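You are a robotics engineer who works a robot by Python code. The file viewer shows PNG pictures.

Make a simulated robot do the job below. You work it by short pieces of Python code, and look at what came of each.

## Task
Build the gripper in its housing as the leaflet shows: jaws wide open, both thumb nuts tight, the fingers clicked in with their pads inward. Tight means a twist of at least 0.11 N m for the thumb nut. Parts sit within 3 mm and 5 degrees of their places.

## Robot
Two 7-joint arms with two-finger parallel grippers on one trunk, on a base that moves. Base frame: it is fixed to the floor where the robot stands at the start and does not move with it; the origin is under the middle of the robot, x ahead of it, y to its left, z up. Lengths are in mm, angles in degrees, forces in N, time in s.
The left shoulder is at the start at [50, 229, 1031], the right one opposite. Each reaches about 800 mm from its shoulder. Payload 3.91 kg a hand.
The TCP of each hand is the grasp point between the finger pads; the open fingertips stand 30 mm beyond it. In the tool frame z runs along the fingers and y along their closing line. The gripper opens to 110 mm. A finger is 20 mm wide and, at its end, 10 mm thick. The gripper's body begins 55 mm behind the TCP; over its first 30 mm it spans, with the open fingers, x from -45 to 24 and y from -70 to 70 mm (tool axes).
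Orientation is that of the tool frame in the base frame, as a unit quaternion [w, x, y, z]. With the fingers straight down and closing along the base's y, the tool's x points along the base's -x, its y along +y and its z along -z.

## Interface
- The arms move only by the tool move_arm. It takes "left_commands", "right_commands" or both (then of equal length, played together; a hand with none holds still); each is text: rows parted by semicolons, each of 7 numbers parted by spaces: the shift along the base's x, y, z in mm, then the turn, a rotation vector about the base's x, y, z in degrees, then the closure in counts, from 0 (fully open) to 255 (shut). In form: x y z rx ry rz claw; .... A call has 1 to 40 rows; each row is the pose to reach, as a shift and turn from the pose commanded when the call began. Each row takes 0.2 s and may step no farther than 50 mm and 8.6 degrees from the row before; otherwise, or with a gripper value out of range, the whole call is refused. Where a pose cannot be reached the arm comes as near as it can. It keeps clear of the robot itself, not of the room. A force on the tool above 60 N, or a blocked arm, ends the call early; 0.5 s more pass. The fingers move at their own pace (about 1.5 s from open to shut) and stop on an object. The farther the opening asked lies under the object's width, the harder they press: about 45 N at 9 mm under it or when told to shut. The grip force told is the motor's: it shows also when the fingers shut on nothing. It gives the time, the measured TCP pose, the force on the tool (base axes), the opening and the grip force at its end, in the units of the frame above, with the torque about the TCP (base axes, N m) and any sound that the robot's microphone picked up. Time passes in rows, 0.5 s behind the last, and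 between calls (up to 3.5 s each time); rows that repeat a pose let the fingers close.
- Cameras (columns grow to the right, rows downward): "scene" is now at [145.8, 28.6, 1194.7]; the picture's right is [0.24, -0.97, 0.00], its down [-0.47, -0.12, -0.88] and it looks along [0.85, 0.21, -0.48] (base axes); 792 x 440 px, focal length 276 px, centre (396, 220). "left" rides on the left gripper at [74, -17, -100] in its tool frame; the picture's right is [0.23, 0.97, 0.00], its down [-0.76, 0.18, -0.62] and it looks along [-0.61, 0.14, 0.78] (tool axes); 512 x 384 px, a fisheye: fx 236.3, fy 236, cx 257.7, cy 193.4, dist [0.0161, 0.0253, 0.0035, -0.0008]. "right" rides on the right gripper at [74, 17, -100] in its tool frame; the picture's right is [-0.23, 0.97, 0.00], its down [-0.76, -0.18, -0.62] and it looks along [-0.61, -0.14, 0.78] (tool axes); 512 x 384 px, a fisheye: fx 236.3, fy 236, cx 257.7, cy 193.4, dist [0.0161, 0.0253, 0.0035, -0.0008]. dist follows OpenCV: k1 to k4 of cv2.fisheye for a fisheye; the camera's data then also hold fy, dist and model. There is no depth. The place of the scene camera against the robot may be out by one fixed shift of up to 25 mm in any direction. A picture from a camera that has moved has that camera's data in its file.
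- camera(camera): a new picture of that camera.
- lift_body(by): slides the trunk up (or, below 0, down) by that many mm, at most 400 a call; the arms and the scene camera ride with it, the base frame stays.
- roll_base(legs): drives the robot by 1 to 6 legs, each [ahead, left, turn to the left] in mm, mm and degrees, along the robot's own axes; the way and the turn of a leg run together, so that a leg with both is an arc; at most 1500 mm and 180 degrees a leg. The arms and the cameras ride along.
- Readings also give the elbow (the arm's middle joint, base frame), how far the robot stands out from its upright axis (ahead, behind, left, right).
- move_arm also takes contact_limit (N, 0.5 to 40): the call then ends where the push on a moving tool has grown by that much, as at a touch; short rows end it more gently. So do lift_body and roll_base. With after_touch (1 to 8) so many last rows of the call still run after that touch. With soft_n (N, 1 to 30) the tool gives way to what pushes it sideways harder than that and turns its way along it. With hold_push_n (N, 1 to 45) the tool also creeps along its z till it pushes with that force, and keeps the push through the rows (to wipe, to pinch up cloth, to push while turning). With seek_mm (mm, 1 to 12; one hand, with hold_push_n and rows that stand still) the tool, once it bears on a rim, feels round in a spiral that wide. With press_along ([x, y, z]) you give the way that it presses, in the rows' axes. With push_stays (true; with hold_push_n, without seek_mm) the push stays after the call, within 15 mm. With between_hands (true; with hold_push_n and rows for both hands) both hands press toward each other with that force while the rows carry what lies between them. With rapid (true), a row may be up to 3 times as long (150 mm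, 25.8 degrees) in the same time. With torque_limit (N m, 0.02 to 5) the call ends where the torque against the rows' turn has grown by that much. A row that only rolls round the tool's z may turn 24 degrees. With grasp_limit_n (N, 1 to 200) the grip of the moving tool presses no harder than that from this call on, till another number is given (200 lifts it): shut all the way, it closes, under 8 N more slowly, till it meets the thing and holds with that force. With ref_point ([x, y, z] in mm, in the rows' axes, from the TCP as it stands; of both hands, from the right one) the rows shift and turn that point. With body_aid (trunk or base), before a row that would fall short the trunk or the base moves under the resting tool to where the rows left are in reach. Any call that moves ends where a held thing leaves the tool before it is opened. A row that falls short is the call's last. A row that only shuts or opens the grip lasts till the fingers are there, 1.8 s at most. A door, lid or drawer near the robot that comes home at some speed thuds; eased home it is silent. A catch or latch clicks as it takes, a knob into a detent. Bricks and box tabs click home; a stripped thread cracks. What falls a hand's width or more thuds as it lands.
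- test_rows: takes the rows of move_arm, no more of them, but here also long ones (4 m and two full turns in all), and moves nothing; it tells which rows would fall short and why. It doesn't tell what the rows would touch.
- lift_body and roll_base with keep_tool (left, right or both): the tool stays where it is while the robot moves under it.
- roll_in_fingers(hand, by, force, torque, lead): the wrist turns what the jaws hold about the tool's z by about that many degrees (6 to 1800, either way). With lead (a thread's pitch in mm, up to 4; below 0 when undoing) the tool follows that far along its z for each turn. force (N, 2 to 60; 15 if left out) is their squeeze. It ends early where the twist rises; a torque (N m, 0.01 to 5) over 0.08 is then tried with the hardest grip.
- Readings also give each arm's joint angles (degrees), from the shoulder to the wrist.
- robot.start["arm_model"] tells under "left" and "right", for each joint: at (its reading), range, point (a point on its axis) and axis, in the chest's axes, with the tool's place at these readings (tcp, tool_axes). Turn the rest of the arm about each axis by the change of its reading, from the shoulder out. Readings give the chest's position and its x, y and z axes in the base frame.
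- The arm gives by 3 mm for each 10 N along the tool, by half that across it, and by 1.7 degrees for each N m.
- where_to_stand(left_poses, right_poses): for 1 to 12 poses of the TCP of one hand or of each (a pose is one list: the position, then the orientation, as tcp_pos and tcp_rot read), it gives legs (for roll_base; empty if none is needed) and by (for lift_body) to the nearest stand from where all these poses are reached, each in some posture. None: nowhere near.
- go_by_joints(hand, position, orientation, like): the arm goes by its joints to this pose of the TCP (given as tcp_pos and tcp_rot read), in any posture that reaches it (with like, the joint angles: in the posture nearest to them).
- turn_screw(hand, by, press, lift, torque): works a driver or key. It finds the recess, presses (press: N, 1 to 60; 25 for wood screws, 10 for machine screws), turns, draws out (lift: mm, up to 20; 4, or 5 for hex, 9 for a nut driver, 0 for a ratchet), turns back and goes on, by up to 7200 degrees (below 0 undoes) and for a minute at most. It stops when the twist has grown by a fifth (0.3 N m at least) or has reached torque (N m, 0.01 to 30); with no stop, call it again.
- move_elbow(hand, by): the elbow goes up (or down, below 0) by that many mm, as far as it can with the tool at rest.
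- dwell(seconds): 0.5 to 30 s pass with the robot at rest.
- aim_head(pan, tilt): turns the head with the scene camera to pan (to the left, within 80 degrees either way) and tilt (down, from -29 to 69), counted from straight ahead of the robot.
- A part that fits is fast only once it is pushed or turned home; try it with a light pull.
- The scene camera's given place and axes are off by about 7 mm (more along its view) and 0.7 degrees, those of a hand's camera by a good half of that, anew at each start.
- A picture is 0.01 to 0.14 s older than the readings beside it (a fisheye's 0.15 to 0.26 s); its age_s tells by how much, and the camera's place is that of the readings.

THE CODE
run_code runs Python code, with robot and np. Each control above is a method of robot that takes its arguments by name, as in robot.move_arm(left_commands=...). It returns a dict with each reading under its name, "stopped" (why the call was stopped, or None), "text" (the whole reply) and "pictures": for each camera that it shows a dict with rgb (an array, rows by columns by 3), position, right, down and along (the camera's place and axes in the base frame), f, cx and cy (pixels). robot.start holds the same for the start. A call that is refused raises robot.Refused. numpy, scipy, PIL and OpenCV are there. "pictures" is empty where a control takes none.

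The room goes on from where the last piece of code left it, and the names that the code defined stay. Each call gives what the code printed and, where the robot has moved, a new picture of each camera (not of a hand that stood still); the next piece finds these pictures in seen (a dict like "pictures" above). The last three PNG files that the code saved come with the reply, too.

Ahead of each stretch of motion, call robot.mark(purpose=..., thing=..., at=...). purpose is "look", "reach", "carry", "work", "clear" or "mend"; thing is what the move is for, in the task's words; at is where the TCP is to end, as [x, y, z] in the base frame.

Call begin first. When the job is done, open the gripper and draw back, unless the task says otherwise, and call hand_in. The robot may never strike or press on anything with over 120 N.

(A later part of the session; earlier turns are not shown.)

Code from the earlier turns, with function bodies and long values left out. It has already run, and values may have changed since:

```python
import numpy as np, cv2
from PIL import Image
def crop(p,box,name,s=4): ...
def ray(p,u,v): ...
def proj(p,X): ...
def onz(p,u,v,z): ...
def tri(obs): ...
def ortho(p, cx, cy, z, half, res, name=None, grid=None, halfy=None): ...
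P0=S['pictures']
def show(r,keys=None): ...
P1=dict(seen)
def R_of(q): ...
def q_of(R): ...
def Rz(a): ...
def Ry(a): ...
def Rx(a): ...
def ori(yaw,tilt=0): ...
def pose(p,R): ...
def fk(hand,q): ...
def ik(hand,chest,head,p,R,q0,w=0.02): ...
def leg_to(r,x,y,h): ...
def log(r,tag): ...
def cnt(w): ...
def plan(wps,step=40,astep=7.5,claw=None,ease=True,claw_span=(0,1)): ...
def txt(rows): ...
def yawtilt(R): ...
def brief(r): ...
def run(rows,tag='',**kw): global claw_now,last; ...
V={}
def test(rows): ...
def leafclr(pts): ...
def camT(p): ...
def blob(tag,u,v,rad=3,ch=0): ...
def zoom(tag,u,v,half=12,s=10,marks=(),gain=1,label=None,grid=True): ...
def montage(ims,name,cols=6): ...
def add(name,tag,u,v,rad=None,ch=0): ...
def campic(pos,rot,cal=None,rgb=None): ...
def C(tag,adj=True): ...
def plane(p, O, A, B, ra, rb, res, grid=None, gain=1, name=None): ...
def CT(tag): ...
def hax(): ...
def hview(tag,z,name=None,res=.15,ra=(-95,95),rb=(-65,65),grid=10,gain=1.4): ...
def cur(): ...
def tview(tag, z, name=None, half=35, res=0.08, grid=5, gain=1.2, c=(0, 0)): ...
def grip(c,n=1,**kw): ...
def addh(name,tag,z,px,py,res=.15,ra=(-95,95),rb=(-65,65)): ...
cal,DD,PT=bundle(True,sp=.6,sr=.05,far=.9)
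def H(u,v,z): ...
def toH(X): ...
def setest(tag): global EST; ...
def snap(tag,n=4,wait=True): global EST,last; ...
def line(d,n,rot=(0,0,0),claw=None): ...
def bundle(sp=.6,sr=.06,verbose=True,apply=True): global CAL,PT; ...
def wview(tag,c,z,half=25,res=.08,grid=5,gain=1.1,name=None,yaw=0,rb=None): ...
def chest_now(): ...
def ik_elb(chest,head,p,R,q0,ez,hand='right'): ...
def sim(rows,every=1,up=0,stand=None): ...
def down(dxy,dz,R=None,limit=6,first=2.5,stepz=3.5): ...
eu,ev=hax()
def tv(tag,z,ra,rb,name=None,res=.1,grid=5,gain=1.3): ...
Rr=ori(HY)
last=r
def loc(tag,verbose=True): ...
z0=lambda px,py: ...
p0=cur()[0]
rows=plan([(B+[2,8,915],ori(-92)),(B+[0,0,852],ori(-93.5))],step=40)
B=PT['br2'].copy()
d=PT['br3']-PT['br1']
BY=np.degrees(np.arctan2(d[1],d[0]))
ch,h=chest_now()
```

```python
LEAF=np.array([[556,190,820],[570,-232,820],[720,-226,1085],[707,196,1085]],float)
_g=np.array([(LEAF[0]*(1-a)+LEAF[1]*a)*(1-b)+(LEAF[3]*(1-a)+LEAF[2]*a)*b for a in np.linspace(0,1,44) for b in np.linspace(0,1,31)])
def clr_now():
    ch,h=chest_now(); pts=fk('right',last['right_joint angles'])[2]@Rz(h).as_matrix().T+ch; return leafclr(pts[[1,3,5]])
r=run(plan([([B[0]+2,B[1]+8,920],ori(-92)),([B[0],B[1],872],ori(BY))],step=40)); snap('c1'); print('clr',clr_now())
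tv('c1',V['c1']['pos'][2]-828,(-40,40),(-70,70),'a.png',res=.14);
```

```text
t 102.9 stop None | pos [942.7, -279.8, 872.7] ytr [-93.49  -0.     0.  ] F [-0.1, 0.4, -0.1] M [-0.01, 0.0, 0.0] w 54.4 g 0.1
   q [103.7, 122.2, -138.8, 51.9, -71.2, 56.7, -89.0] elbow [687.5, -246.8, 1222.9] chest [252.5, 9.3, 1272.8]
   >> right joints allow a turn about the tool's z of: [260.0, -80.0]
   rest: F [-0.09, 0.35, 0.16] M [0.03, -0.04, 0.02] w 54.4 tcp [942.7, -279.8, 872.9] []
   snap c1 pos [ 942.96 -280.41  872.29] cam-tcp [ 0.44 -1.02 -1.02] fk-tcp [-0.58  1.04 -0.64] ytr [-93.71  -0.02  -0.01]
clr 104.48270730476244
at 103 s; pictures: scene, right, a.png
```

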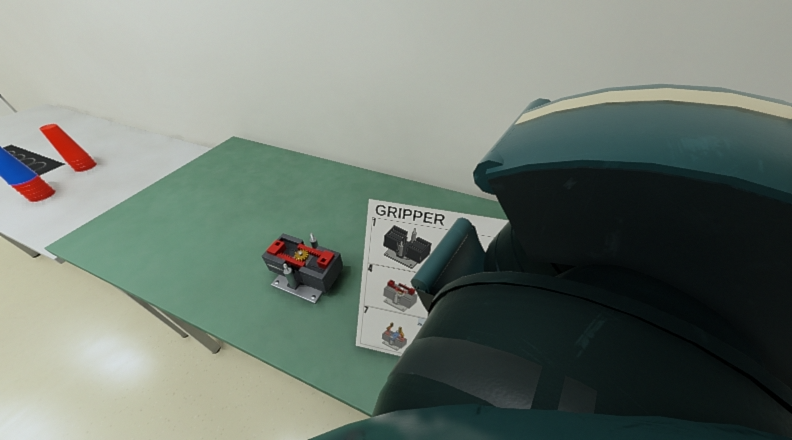

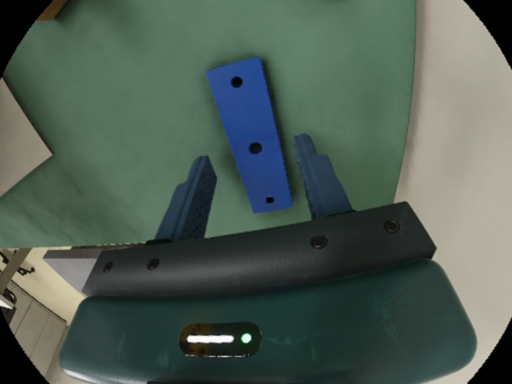

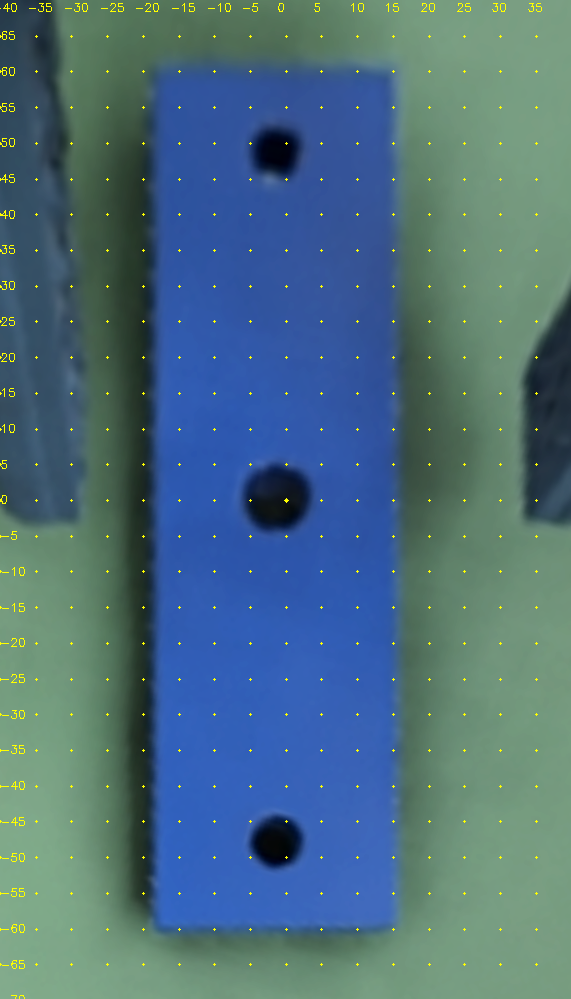

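```python
for n in ['br1','br2','br3']: add(n,'c1',*proj(C('c1'),PT[n]),7,ch=2)
p0,R0=cur()
r=run(plan([(p0+R0.apply([-.4,1.3,0])+[0,0,-20.6],ori(BY))],step=6),contact_limit=6); print('clr',clr_now())
r=grip(255); snap('c2')
zt=V['c2']['pos'][2]-828; print(zt)
def held(tag,zt,guess,rad,ch):
    out=[]
    for g in guess:
        uv=blob(tag,*proj(CT(tag),[g[0],g[1],zt]),rad,ch); out.append(onz(CT(tag),*uv,zt))
    return np.array(out)
print(held('c2',zt,[(48,0),(0,0),(-48,0)],8,2))
tv('c2',zt,(-40,40),(-70,70),'a.png',res=.14);
```

```text
t 104.9 stop None | pos [943.4, -280.8, 851.4] ytr [-93.56   0.08  -0.08] F [0.0, 0.4, 0.3] M [0.03, 0.01, 0.03] w 54.4 g 0.0
   q [114.2, 124.1, -140.1, 47.2, -79.3, 59.4, -90.0] elbow [686.2, -243.9, 1191.6] chest [253.9, 9.6, 1271.6]
   >> right joints allow a turn about the tool's z of: [260.0, -80.0]
clr 79.64751338430747
t 105.7 stop None | pos [943.4, -280.7, 851.6] ytr [-93.08   0.    -0.16] F [0.1, -0.2, 0.2] M [-0.08, -0.01, -0.01] w 32.8 g 45.5
   q [114.1, 124.1, -140.1, 47.3, -79.3, 59.4, -90.4] elbow [686.2, -243.9, 1191.6] chest [253.9, 9.6, 1271.7]
   >> right_mean force: [-0.02, 0.18, -0.11] | right joints allow a turn about the tool's z of: [260.0, -80.0]
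   rest: F [-0.19, 0.27, -0.01] M [-0.04, 0.03, 0.0] w 32.8 tcp [943.4, -280.7, 851.6] []
   snap c2 pos [ 943.56 -280.46  850.71] cam-tcp [ 0.26  0.4  -1.49] fk-tcp [ 1.42  1.38 -0.54] ytr [-93.26  -0.06   0.02]
22.705807920818756
[[ 48.45  -0.18  22.71]
 [  0.64  -0.6   22.71]
 [-48.02  -0.27  22.71]]
at 106 s; pictures: scene, right, a.png
```

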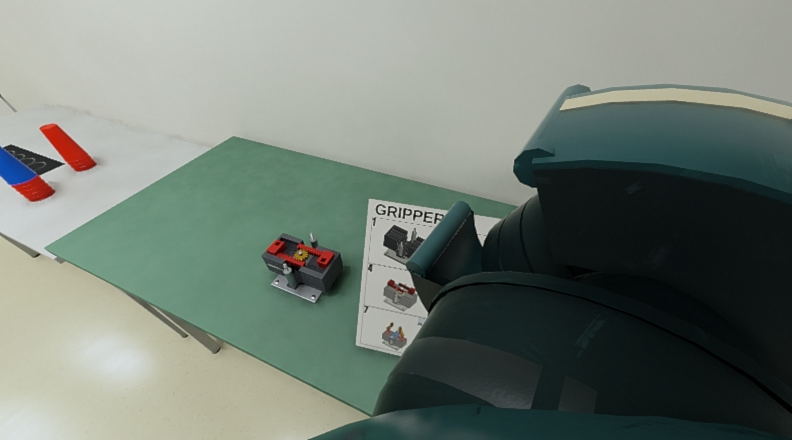

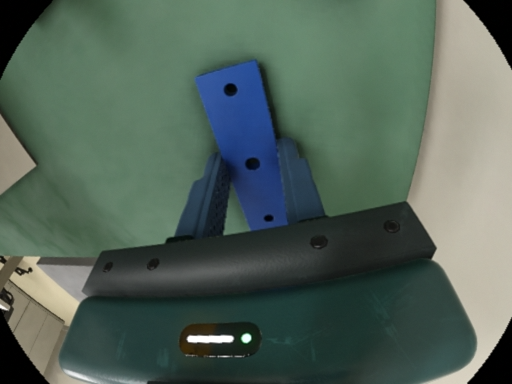

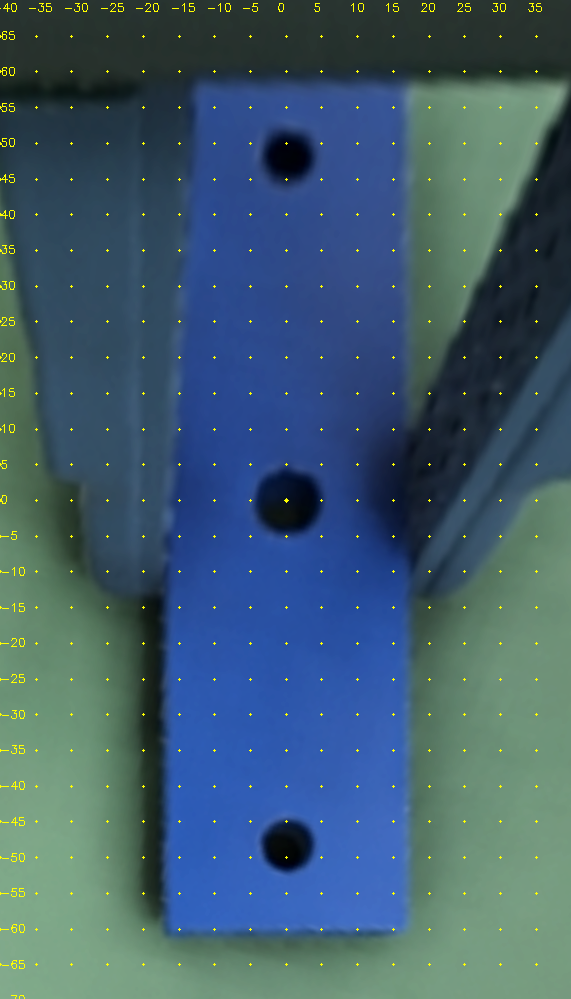

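```python
tC=H(.5,.15,958)
robot.mark(purpose='carry',thing='blue bar',at=[float(tC[0]),float(tC[1]),929])
p0=cur()[0]
rows=plan([(p0+[2,12,55],ori(-91)),([962,-160,988],ori(-78)),([960,60,1005],ori(-55)),([880,285,1000],ori(-30)),([750,360,990],ori(-13)),(tC+[8,0,18],Rr),(tC,Rr)],step=48)
test(rows); sim(rows,3)
r=run(rows); snap('c3'); print('clr',clr_now())
hview('c3',898,'a.png'); tv('c3',22.1,(-40,40),(-70,70),'b.png',res=.14);
```

```text
every row is in reach
0 [ 944. -277.  877.] [ 107.  125. -134.   53.  -79.   61.  -88.] err 0.0 elb [ 681. -255. 1211.] clr 98
3 [ 960. -187.  980.] [  90.  124. -110.   74.  -84.   71.  -81.] err 0.0 elb [ 685. -259. 1266.] clr 160
6 [ 961.  -46. 1001.] [  88.  113. -104.   83.  -87.   75.  -74.] err 0.0 elb [ 727. -217. 1270.] clr 178
9 [ 957.   97. 1005.] [  89.   95. -103.   81.  -88.   76.  -73.] err 0.0 elb [ 776. -132. 1267.] clr 183
12 [ 912.  233. 1002.] [  89.   76. -103.   77.  -87.   76.  -72.] err 0.0 elb [ 797.  -35. 1265.] clr 182
15 [816. 336. 996.] [  88.   61. -103.   80.  -88.   75.  -71.] err 0.0 elb [ 789.   46. 1261.] clr 166
18 [693. 364. 974.] [  86.   53. -104.   93.  -93.   73.  -62.] err 0.0 elb [ 776.   89. 1253.] clr 129
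19 [687. 364. 958.] [  85.   52. -105.   92.  -94.   71.  -61.] err 0.0 elb [ 774.   93. 1247.] clr 119
t 110.6 stop None | pos [688.0, 365.6, 957.1] ytr [-7.34 -0.09 -0.35] F [-0.6, 0.8, -0.9] M [-0.02, -0.01, 0.0] w 32.8 g 44.6
   q [84.2, 51.8, -104.4, 91.5, -94.1, 71.3, -61.6] elbow [773.3, 92.9, 1245.3] chest [254.1, 9.7, 1272.1]
   >> right joints allow a turn about the tool's z of: [230.0, -110.0]
   rest: F [-0.21, -0.51, -0.87] M [0.0, -0.04, 0.01] w 32.8 tcp [688.2, 365.5, 957.6] []
   snap c3 pos [688.99 365.66 958.55] cam-tcp [1.31 0.27 1.58] fk-tcp [ 1.68 -0.2   0.36] ytr [-7.45 -0.23 -0.24]
clr 119.31233673132039
at 111 s; pictures: scene, right, a.png, b.png
```

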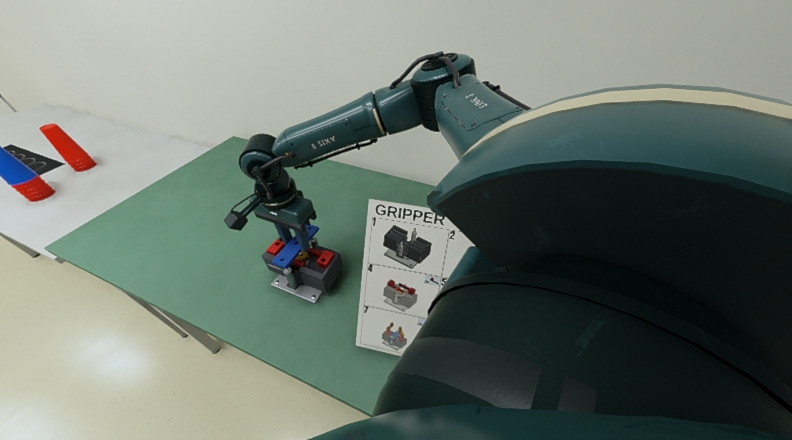

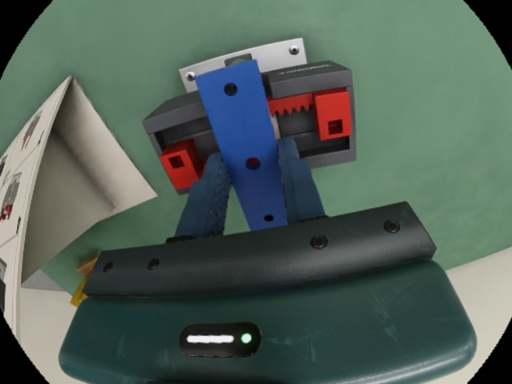

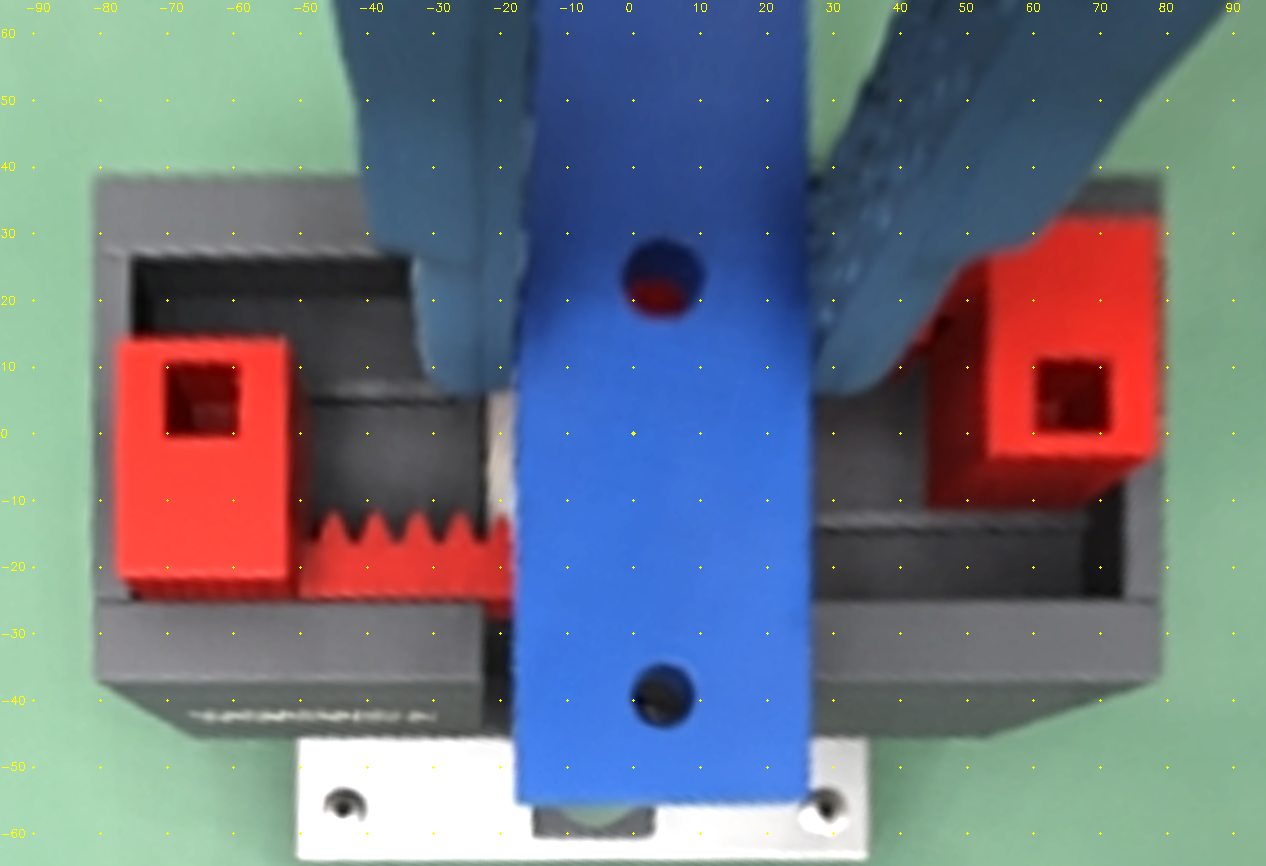

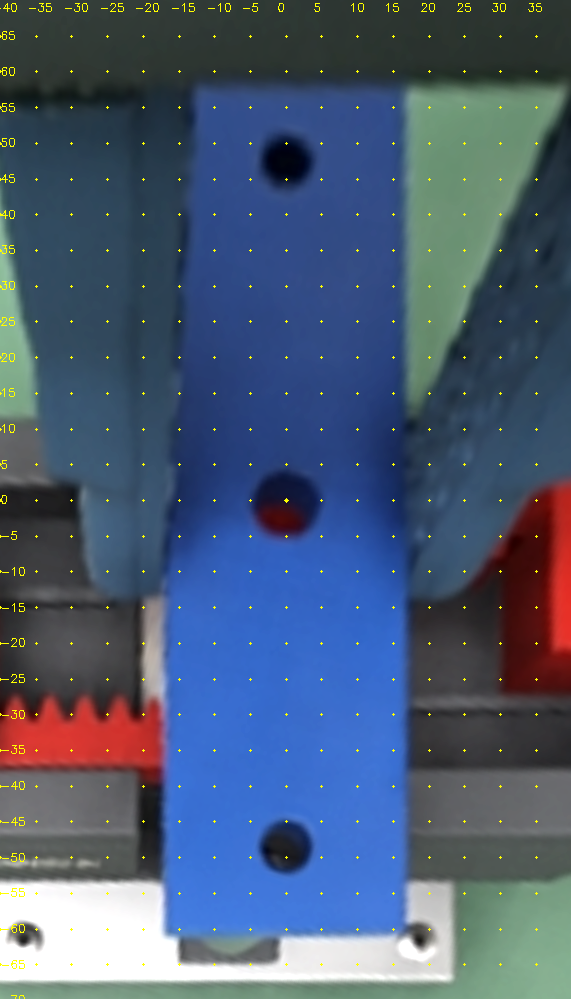

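```python
for n,(px,py) in dict(cMM=(1163,678),cPM=(1164,175),iMP=(483,680),cMP=(94,681),cPP=(92,175),scrMP=(343,805),scrMM=(827,804)).items(): addh(n,'c3',898,px,py)
h=loc('c3')
r=down((.55-h[0])*eu+(.15-h[1])*ev,32,Rr,5)
snap('c4'); hview('c4',898,'a.png');
```

```text
loc c3 d [-0.67 -0.99 -0.76 -0.   -0.   -0.01] cost 3.1 n 7 H [  1.29   1.1  957.79]
t 114.0 stop stopped in row 11 (right hand): the force on the tool changed by as much as was asked; the commanded pose now lies on the row's line, as far along as the tool got | pos [685.5, 364.8, 929.7] ytr [-7.34  0.24 -0.1 ] F [0.4, 0.2, -0.3] M [-0.01, 0.02, -0.04] w 32.8 g 44.4
   q [81.1, 50.5, -105.1, 89.7, -96.2, 68.2, -61.1] elbow [769.9, 98.1, 1231.7] chest [253.9, 9.6, 1272.0]
   >> right joints allow a turn about the tool's z of: [230.0, -110.0] | stopped in row 11 (right hand): the force on the tool changed by as much as was asked; the commanded pose now lies on the row's line, as far along as the tool got
   rest: F [-0.17, -0.25, -0.25] M [0.0, 0.02, 0.01] w 32.8 tcp [685.5, 364.9, 929.6] []
   snap c4 pos [686.07 364.3  929.92] cam-tcp [ 0.95 -0.99  0.53] fk-tcp [2.36 0.61 0.6 ] ytr [-7.39  0.09 -0.05]
at 115 s; pictures: scene, right, a.png
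```

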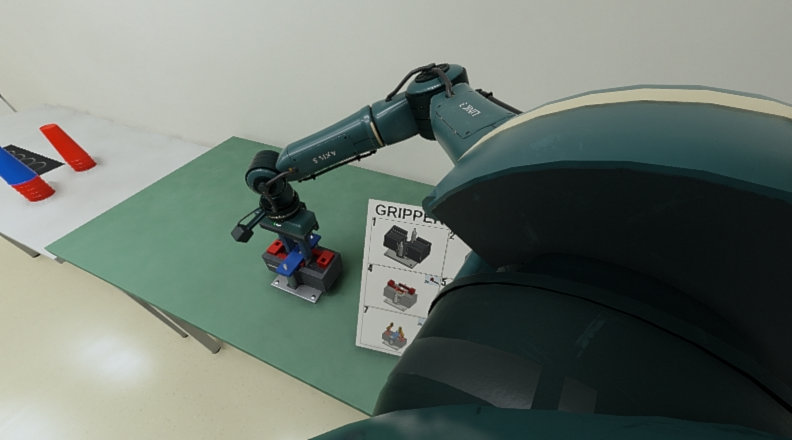

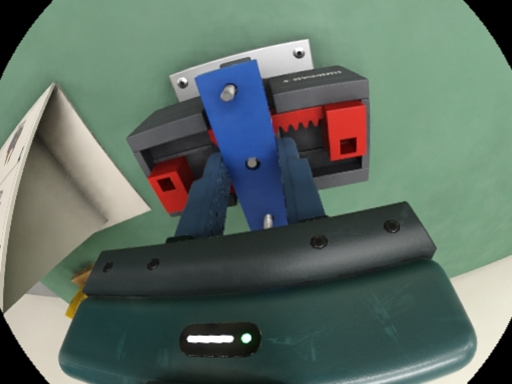

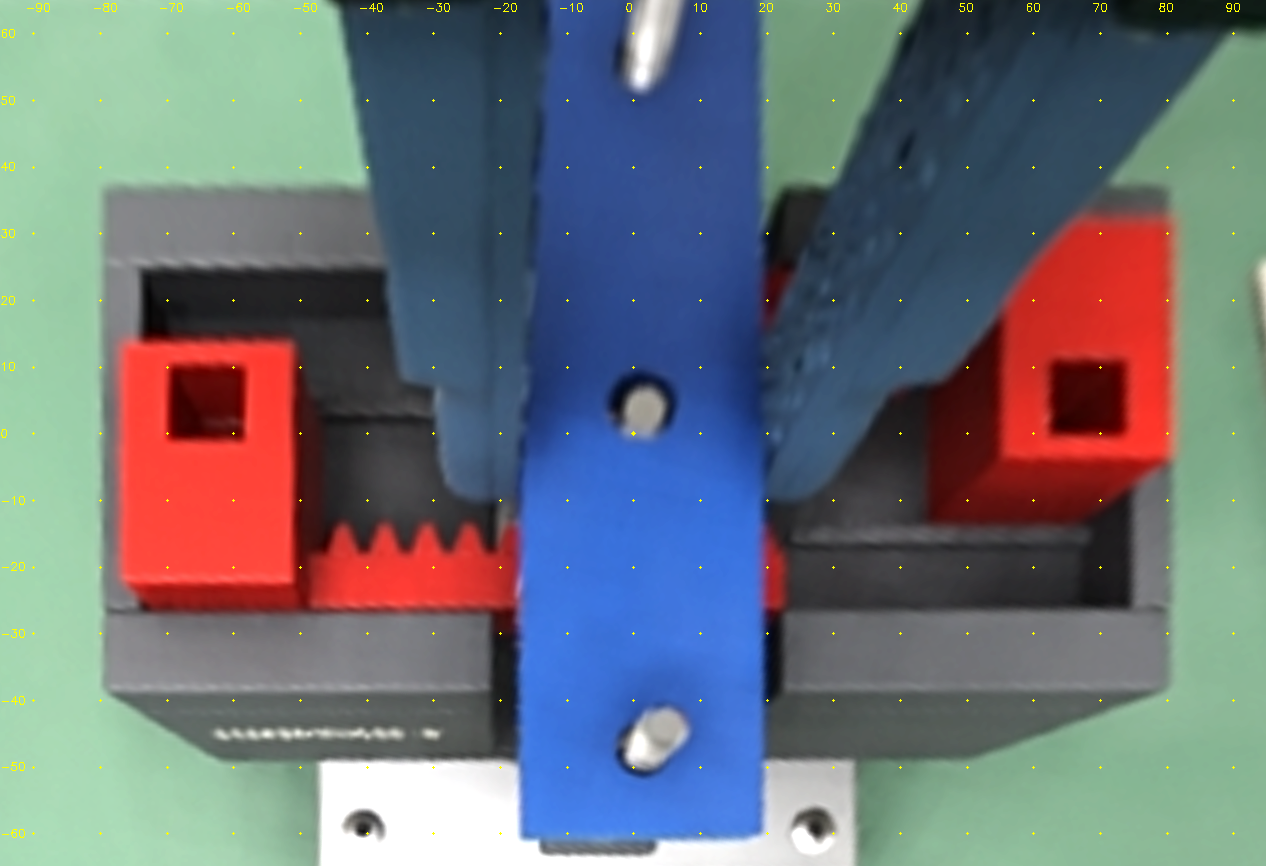

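```python
robot.mark(purpose='clear',thing='blue bar',at=[690,364,975])
r=grip(cnt(42))
N1=PT['nut1'].copy(); p0=cur()[0]
rows=plan([(p0+[1,0,38],ori(-8)),([775,335,985],ori(-14)),([880,200,955],ori(-25)),([N1[0],N1[1]+6,900],ori(-30)),([N1[0],N1[1],874],ori(-30))],step=46)
test(rows); sim(rows,2)
robot.mark(purpose='reach',thing='first thumb nut',at=[float(N1[0]),float(N1[1]),854])
r=run(rows); snap('n0'); print('clr',clr_now())
tv('n0',V['n0']['pos'][2]-834,(-30,30),(-30,30),'a.png',res=.08,gain=1.1);
```

```text
t 115.1 stop None | pos [686.4, 365.2, 930.6] ytr [-7.34  0.24 -0.1 ] F [1.1, -0.3, -0.9] M [0.0, 0.04, -0.02] w 41.8 g 0.1
   q [81.0, 50.5, -105.1, 89.5, -96.1, 68.2, -61.2] elbow [769.9, 98.1, 1231.7] chest [253.9, 9.6, 1272.1]
   >> right_mean force: [0.14, -0.02, -0.15] | right joints allow a turn about the tool's z of: [230.0, -110.0]
every row is in reach
0 [687. 365. 954.] [  84.   52. -104.   92.  -95.   71.  -60.] err 0.0 elb [ 773.   95. 1244.] clr 116
2 [751. 346. 984.] [  86.   59. -103.   89.  -92.   74.  -67.] err 0.0 elb [ 786.   59. 1257.] clr 139
4 [819. 298. 980.] [  86.   68. -103.   86.  -91.   73.  -73.] err 0.0 elb [ 795.   11. 1258.] clr 154
6 [867. 230. 964.] [  84.   78. -104.   87.  -90.   70.  -78.] err 0.0 elb [ 796.  -43. 1258.] clr 170
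8 [892. 155. 937.] [  81.   87. -107.   88.  -90.   64.  -81.] err 0.0 elb [ 788.  -94. 1261.] clr 168
10 [900. 104. 889.] [  75.   89. -113.   86.  -87.   53.  -84.] err 0.0 elb [ 784. -107. 1259.] clr 154
11 [900. 101. 874.] [  74.   88. -114.   84.  -86.   50.  -85.] err 0.0 elb [ 786. -100. 1256.] clr 150
t 118.0 stop None | pos [901.0, 101.6, 872.3] ytr [-30.02   0.03  -0.11] F [-0.3, -0.2, -0.3] M [0.0, -0.01, -0.01] w 41.8 g 0.1
   q [67.6, 87.6, -107.7, 83.6, -85.9, 50.1, -85.0] elbow [786.9, -100.0, 1252.8] chest [253.9, 9.6, 1272.1]
   >> right joints allow a turn about the tool's z of: [250.0, -80.0]
   rest: F [0.19, -0.06, -0.12] M [0.0, 0.0, 0.0] w 41.8 tcp [900.9, 100.4, 873.8] []
   snap n0 pos [901.43 100.44 872.43] cam-tcp [ 0.89  0.06 -2.29] fk-tcp [ 1.34  0.34 -0.53] ytr [-30.22   0.1    0.06]
clr 150.32937481013704
at 118 s; pictures: scene, right, a.png
```

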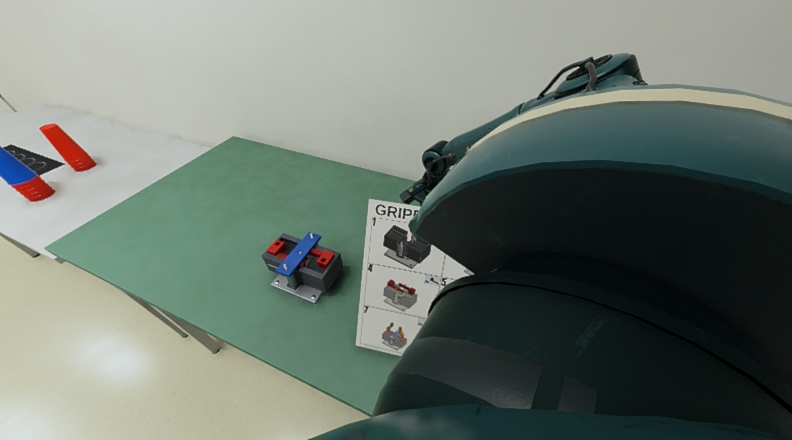

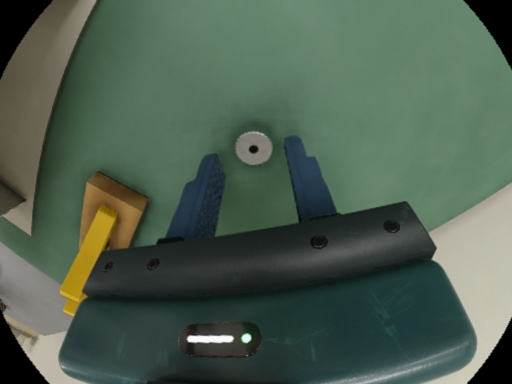

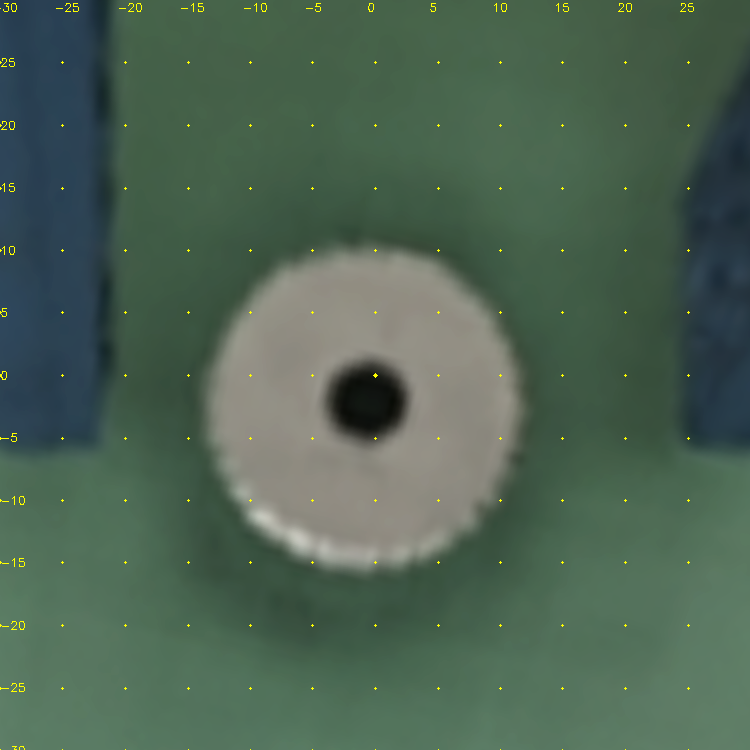

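```python
add('nut1','n0',253.5,149,6)
p0,R0=cur()
r=run(plan([(p0+R0.apply([1.6,.5,0])+[0,0,-18.5],ori(-30))],step=8)); snap('n1')
zt=V['n1']['pos'][2]-834; c=held('n1',zt,[(0,0)],8,0); print(zt,c)
if abs(c[0,0])<.9:
    r=grip(255); snap('n2'); zt=V['n2']['pos'][2]-834; print(zt,held('n2',zt,[(0,0)],8,0)); tv('n2',zt,(-30,30),(-30,30),'a.png',res=.08,gain=1.3)
```

```text
t 119.5 stop None | pos [900.5, 102.2, 855.5] ytr [-30.02   0.14  -0.08] F [0.4, 0.1, 0.4] M [-0.02, 0.03, -0.04] w 41.8 g 0.1
   q [65.5, 85.3, -108.6, 81.5, -84.8, 47.2, -85.0] elbow [786.5, -89.3, 1249.2] chest [253.9, 9.6, 1272.1]
   >> right joints allow a turn about the tool's z of: [250.0, -80.0]
   rest: F [-0.15, 0.31, 0.41] M [-0.01, 0.0, 0.0] w 41.8 tcp [900.3, 102.2, 855.6] []
   snap n1 pos [899.97 101.95 855.38] cam-tcp [-0.55 -0.42 -0.37] fk-tcp [0.68 0.57 0.01] ytr [-30.2    0.02   0.01]
21.37731088046371 [[-0.79 -0.44 21.38]]
t 120.8 stop None | pos [900.5, 102.2, 855.8] ytr [-30.02  -0.03   0.11] F [-0.4, 0.2, -0.1] M [-0.01, 0.03, 0.0] w 24.6 g 45.0
   q [65.4, 85.5, -108.6, 81.6, -84.6, 46.9, -85.3] elbow [786.4, -89.2, 1249.7] chest [253.9, 9.6, 1272.1]
   >> right_mean force: [-0.24, 0.13, 0.2] | right joints allow a turn about the tool's z of: [250.0, -80.0]
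   rest: F [0.14, -0.07, -0.02] M [-0.04, -0.02, 0.0] w 24.6 tcp [900.5, 102.3, 855.8] []
   snap n2 pos [900.59 102.35 855.91] cam-tcp [0.15 0.08 0.18] fk-tcp [ 0.34 -0.07 -0.38] ytr [-30.06  -0.1    0.3 ]
21.907839375952335 [[-0.8  -0.2  21.91]]
at 121 s; pictures: scene, right, a.png
```

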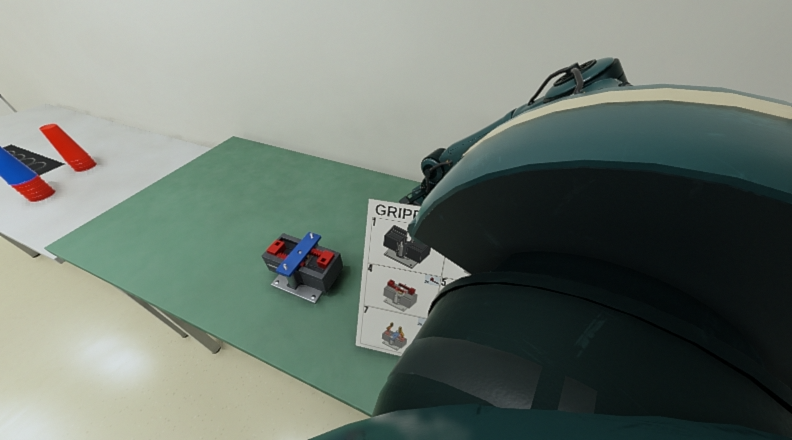

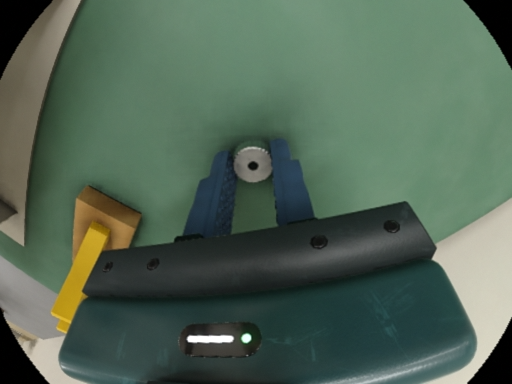

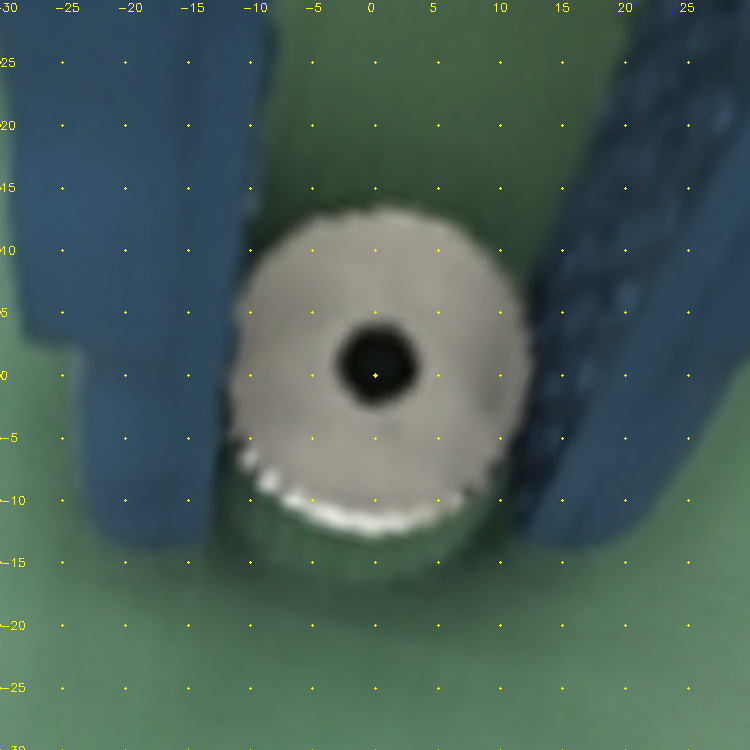

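```python
tN=H(47.25,.2,962)
robot.mark(purpose='carry',thing='first thumb nut',at=[float(tN[0]),float(tN[1]),953])
p0=cur()[0]
rows=plan([(p0+[-2,14,55],ori(-28)),([865,250,972],ori(-19)),([770,345,985],ori(-10)),(tN,Rr)],step=46)
test(rows); sim(rows,3)
r=run(rows); snap('n3')
hview('n3',898,'a.png',rb=(-65,85));
```

```text
every row is in reach
0 [900. 106. 881.] [  68.   88. -106.   85.  -87.   51.  -85.] err 0.0 elb [ 786. -102. 1256.] clr 152
3 [880. 204. 960.] [ 78.  82. -98.  87. -91.  70. -82.] err 0.0 elb [ 793.  -64. 1255.] clr 172
6 [811. 317. 983.] [ 82.  65. -96.  84. -92.  76. -76.] err 0.0 elb [ 792.   26. 1248.] clr 151
9 [734. 358. 962.] [ 80.  56. -97.  88. -95.  74. -69.] err 0.0 elb [ 780.   73. 1236.] clr 120
t 123.9 stop None | pos [732.0, 357.5, 961.7] ytr [-7.45 -0.23 -0.01] F [0.4, 0.0, -0.5] M [0.01, -0.04, 0.02] w 24.6 g 44.9
   q [84.0, 55.2, -103.6, 87.4, -92.5, 71.4, -69.3] elbow [779.7, 75.8, 1248.4] chest [252.5, 8.6, 1272.5]
   >> right joints allow a turn about the tool's z of: [240.0, -100.0]
   rest: F [-0.15, 0.23, -0.17] M [-0.02, -0.01, -0.01] w 24.6 tcp [732.3, 357.6, 961.5] []
   snap n3 pos [732.97 357.78 961.67] cam-tcp [1.12 0.3  0.28] fk-tcp [-0.89 -0.06 -0.67] ytr [-7.48 -0.02 -0.01]
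at 124 s; pictures: scene, right, a.png
```

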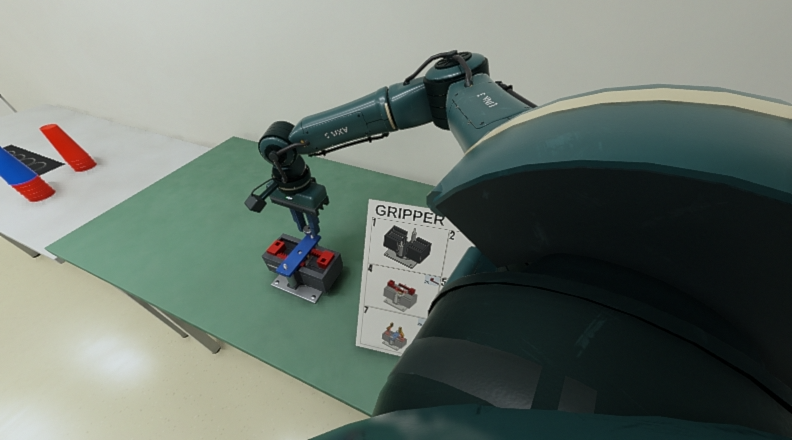

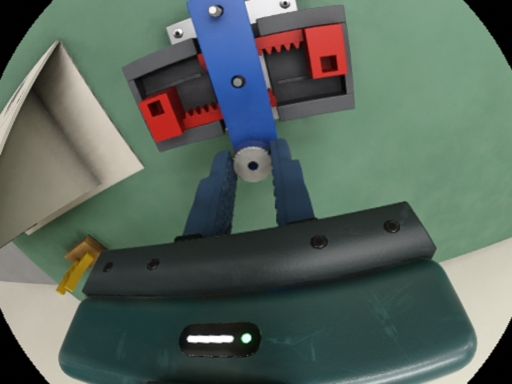

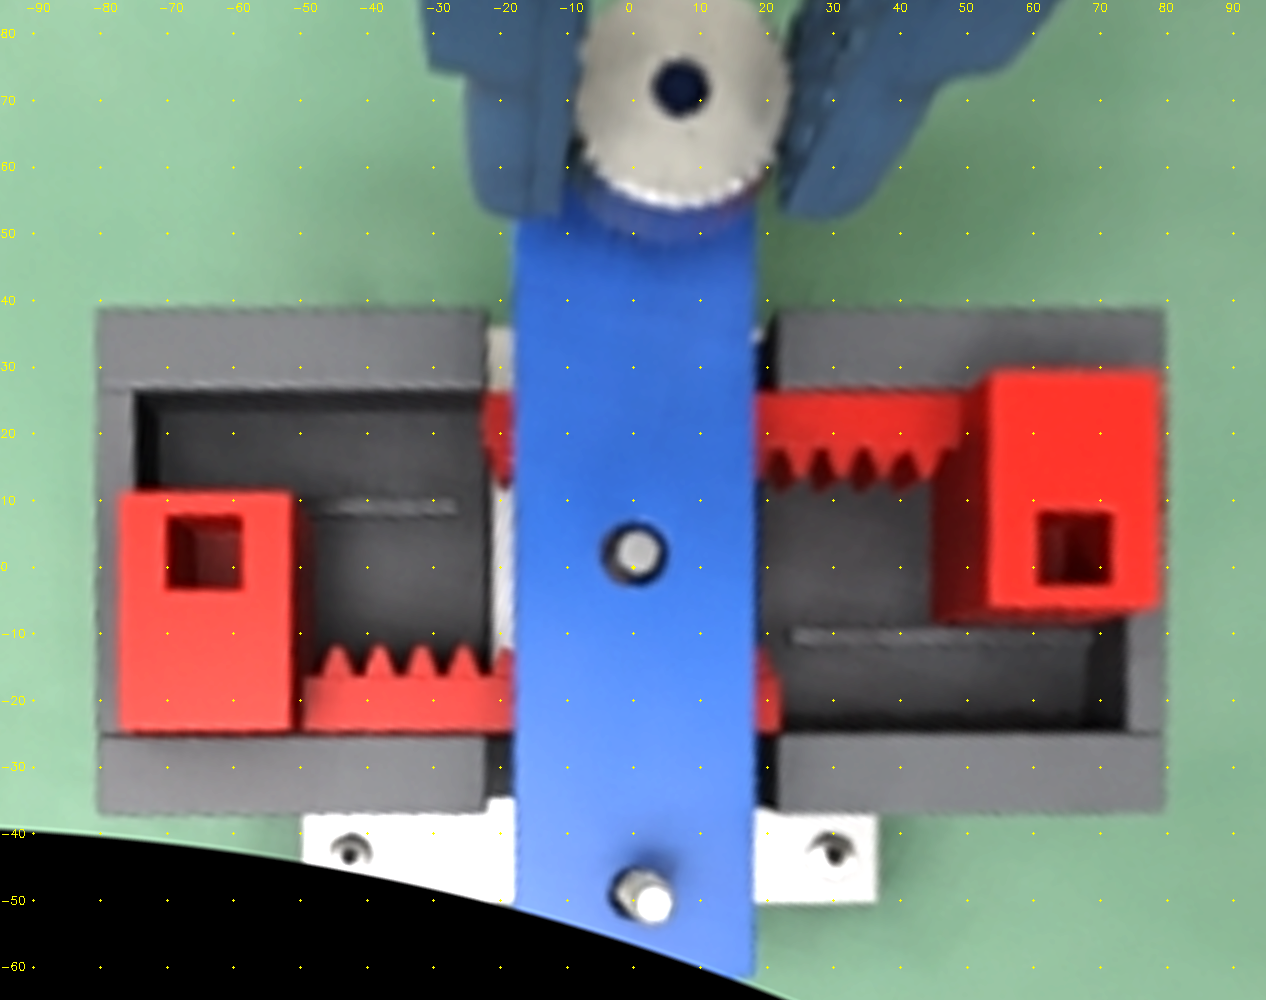

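```python
for n,(px,py) in dict(cMM=(1166,813),cPM=(1167,309),iMP=(486,813),iMM=(777,813),iPP=(487,310),iPM=(777,309),cMP=(98,814),cPP=(96,309),scrMP=(349,854),scrMM=(835,852),tipN=(653,902)).items(): addh(n,'n3',898,px,py,rb=(-65,85))
h=loc('n3')
print(held('n3',21.9,[(0,0)],8,0))
r=down((47.25-h[0])*eu+(.2-h[1])*ev,18,Rr,4,first=1.5,stepz=2.5)
snap('n4'); hview('n4',898,'a.png',rb=(-65,85)); print(held('n4',21.9,[(0,0)],8,0))
```

```text
loc n3 d [-0.81 -0.35 -0.51 -0.02 -0.03  0.02] cost 7.4 n 11 H [ 45.7   -0.39 961.15]
[[-0.79 -0.21 21.9 ]]
t 126.7 stop stopped in row 9 (right hand): the force on the tool changed by as much as was asked; the commanded pose now lies on the row's line, as far along as the tool got | pos [734.4, 357.6, 947.3] ytr [-7.57 -0.11 -0.01] F [0.5, 1.1, -0.1] M [0.02, 0.0, -0.02] w 24.6 g 44.9
   q [82.4, 54.6, -103.8, 86.0, -93.1, 69.9, -69.7] elbow [777.1, 80.1, 1242.5] chest [252.4, 8.7, 1272.4]
   >> right joints allow a turn about the tool's z of: [240.0, -100.0] | stopped in row 9 (right hand): the force on the tool changed by as much as was asked; the commanded pose now lies on the row's line, as far along as the tool got
   rest: F [0.0, -0.35, 0.68] M [-0.01, -0.01, 0.0] w 24.6 tcp [734.4, 357.6, 947.3] []
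   snap n4 pos [734.8  357.27 947.51] cam-tcp [ 0.67 -0.55  0.35] fk-tcp [-0.35 -0.45 -0.13] ytr [-7.39  0.   -0.15]
[[-0.82 -0.29 21.9 ]]
at 127 s; pictures: scene, right, a.png
```

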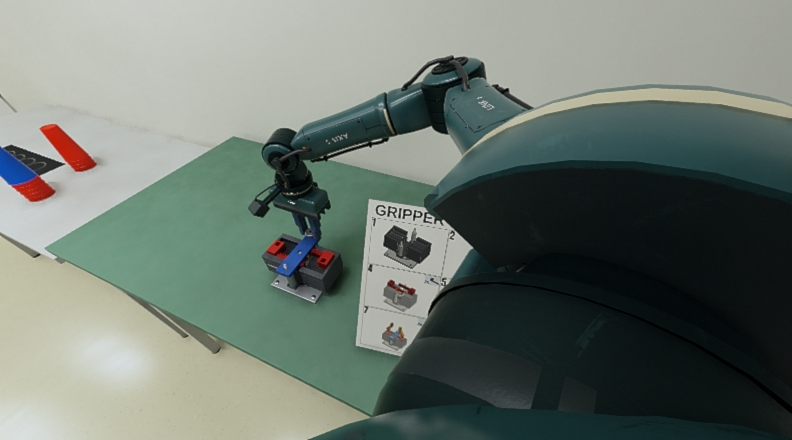

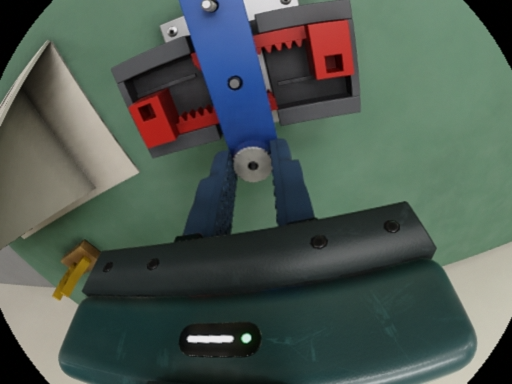

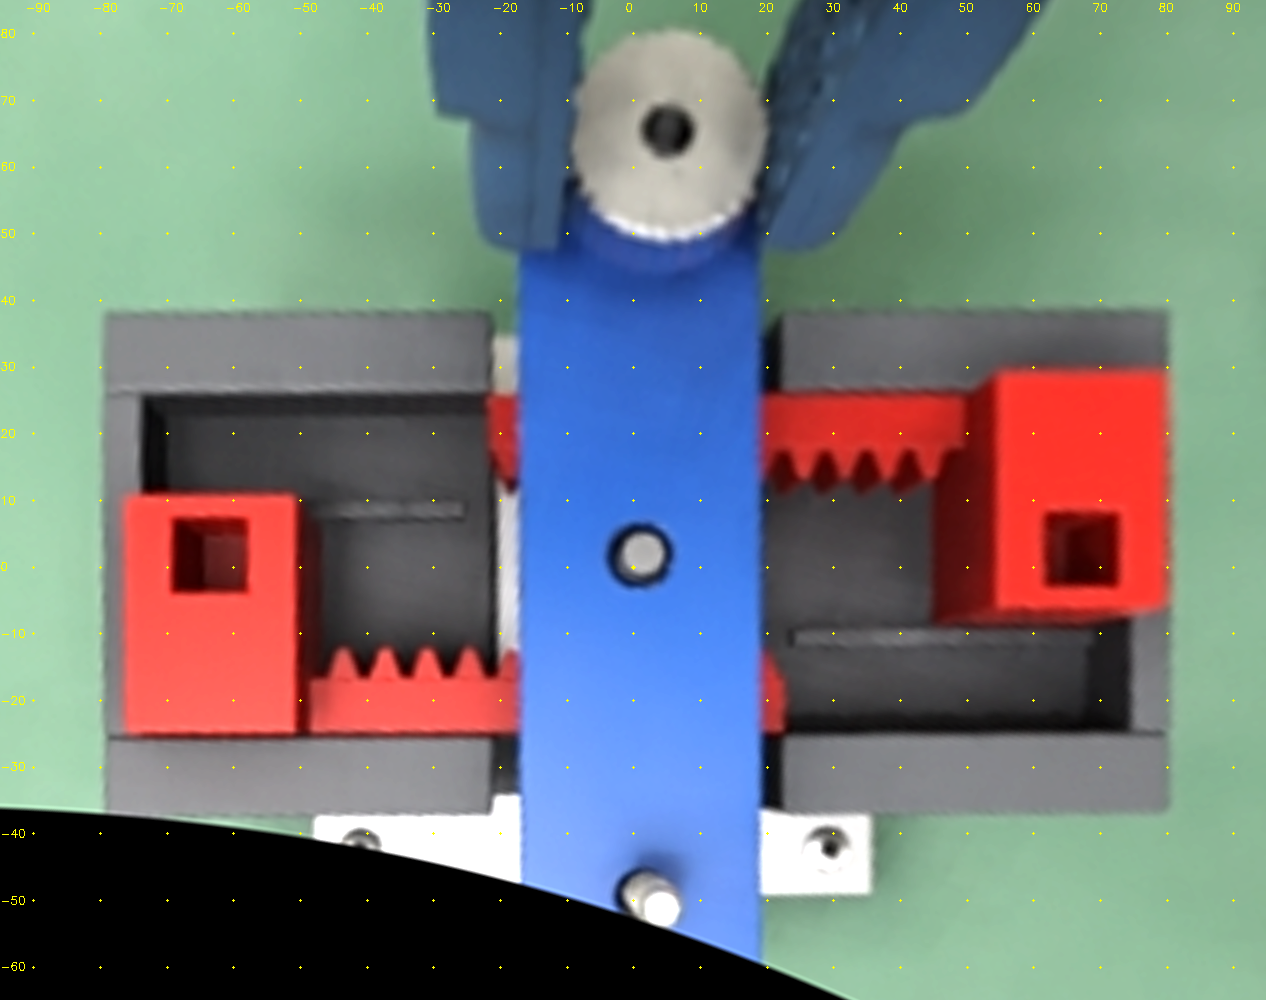

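```python
robot.mark(purpose='work',thing='first thumb nut',at=[734.5,357.4,943])
r=robot.roll_in_fingers(hand='right',by=360,force=15,torque=0.18,lead=1.0); last=r; brief(r); claw_now=cnt(r['right_gripper_width'])
snap('n5'); hview('n5',898,'a.png',rb=(-65,85)); tv('n5',21.9,(-30,30),(-30,30),'b.png',res=.08,gain=1.3); print(held('n5',21.9,[(0,0)],8,0))
```

```text
t 139.4 stop None | pos [733.5, 357.5, 945.8] ytr [172.55   0.13  -0.22] F [-0.1, 0.4, 0.2] M [-0.03, -0.01, 0.0] w 39.4 g 0.1
   q [64.3, 54.9, -77.6, 86.2, -104.0, 80.0, 108.5] elbow [773.8, 59.9, 1193.7] chest [252.4, 8.8, 1272.1]
   >> right_mean force: [0.09, 0.05, 0.0] | fingers rolled: 360.0 | strokes: 3
   rest: F [0.4, -0.08, -0.04] M [-0.02, 0.0, -0.01] w 39.4 tcp [733.5, 357.6, 945.8] []
   snap n5 pos [733.9  357.78 946.25] cam-tcp [0.67 0.3  0.75] fk-tcp [ 0.73 -0.26 -0.13] ytr [172.68   0.14  -0.22]
[[-0.54 -0.38 21.9 ]]
at 140 s; pictures: scene, right, a.png, b.png
```

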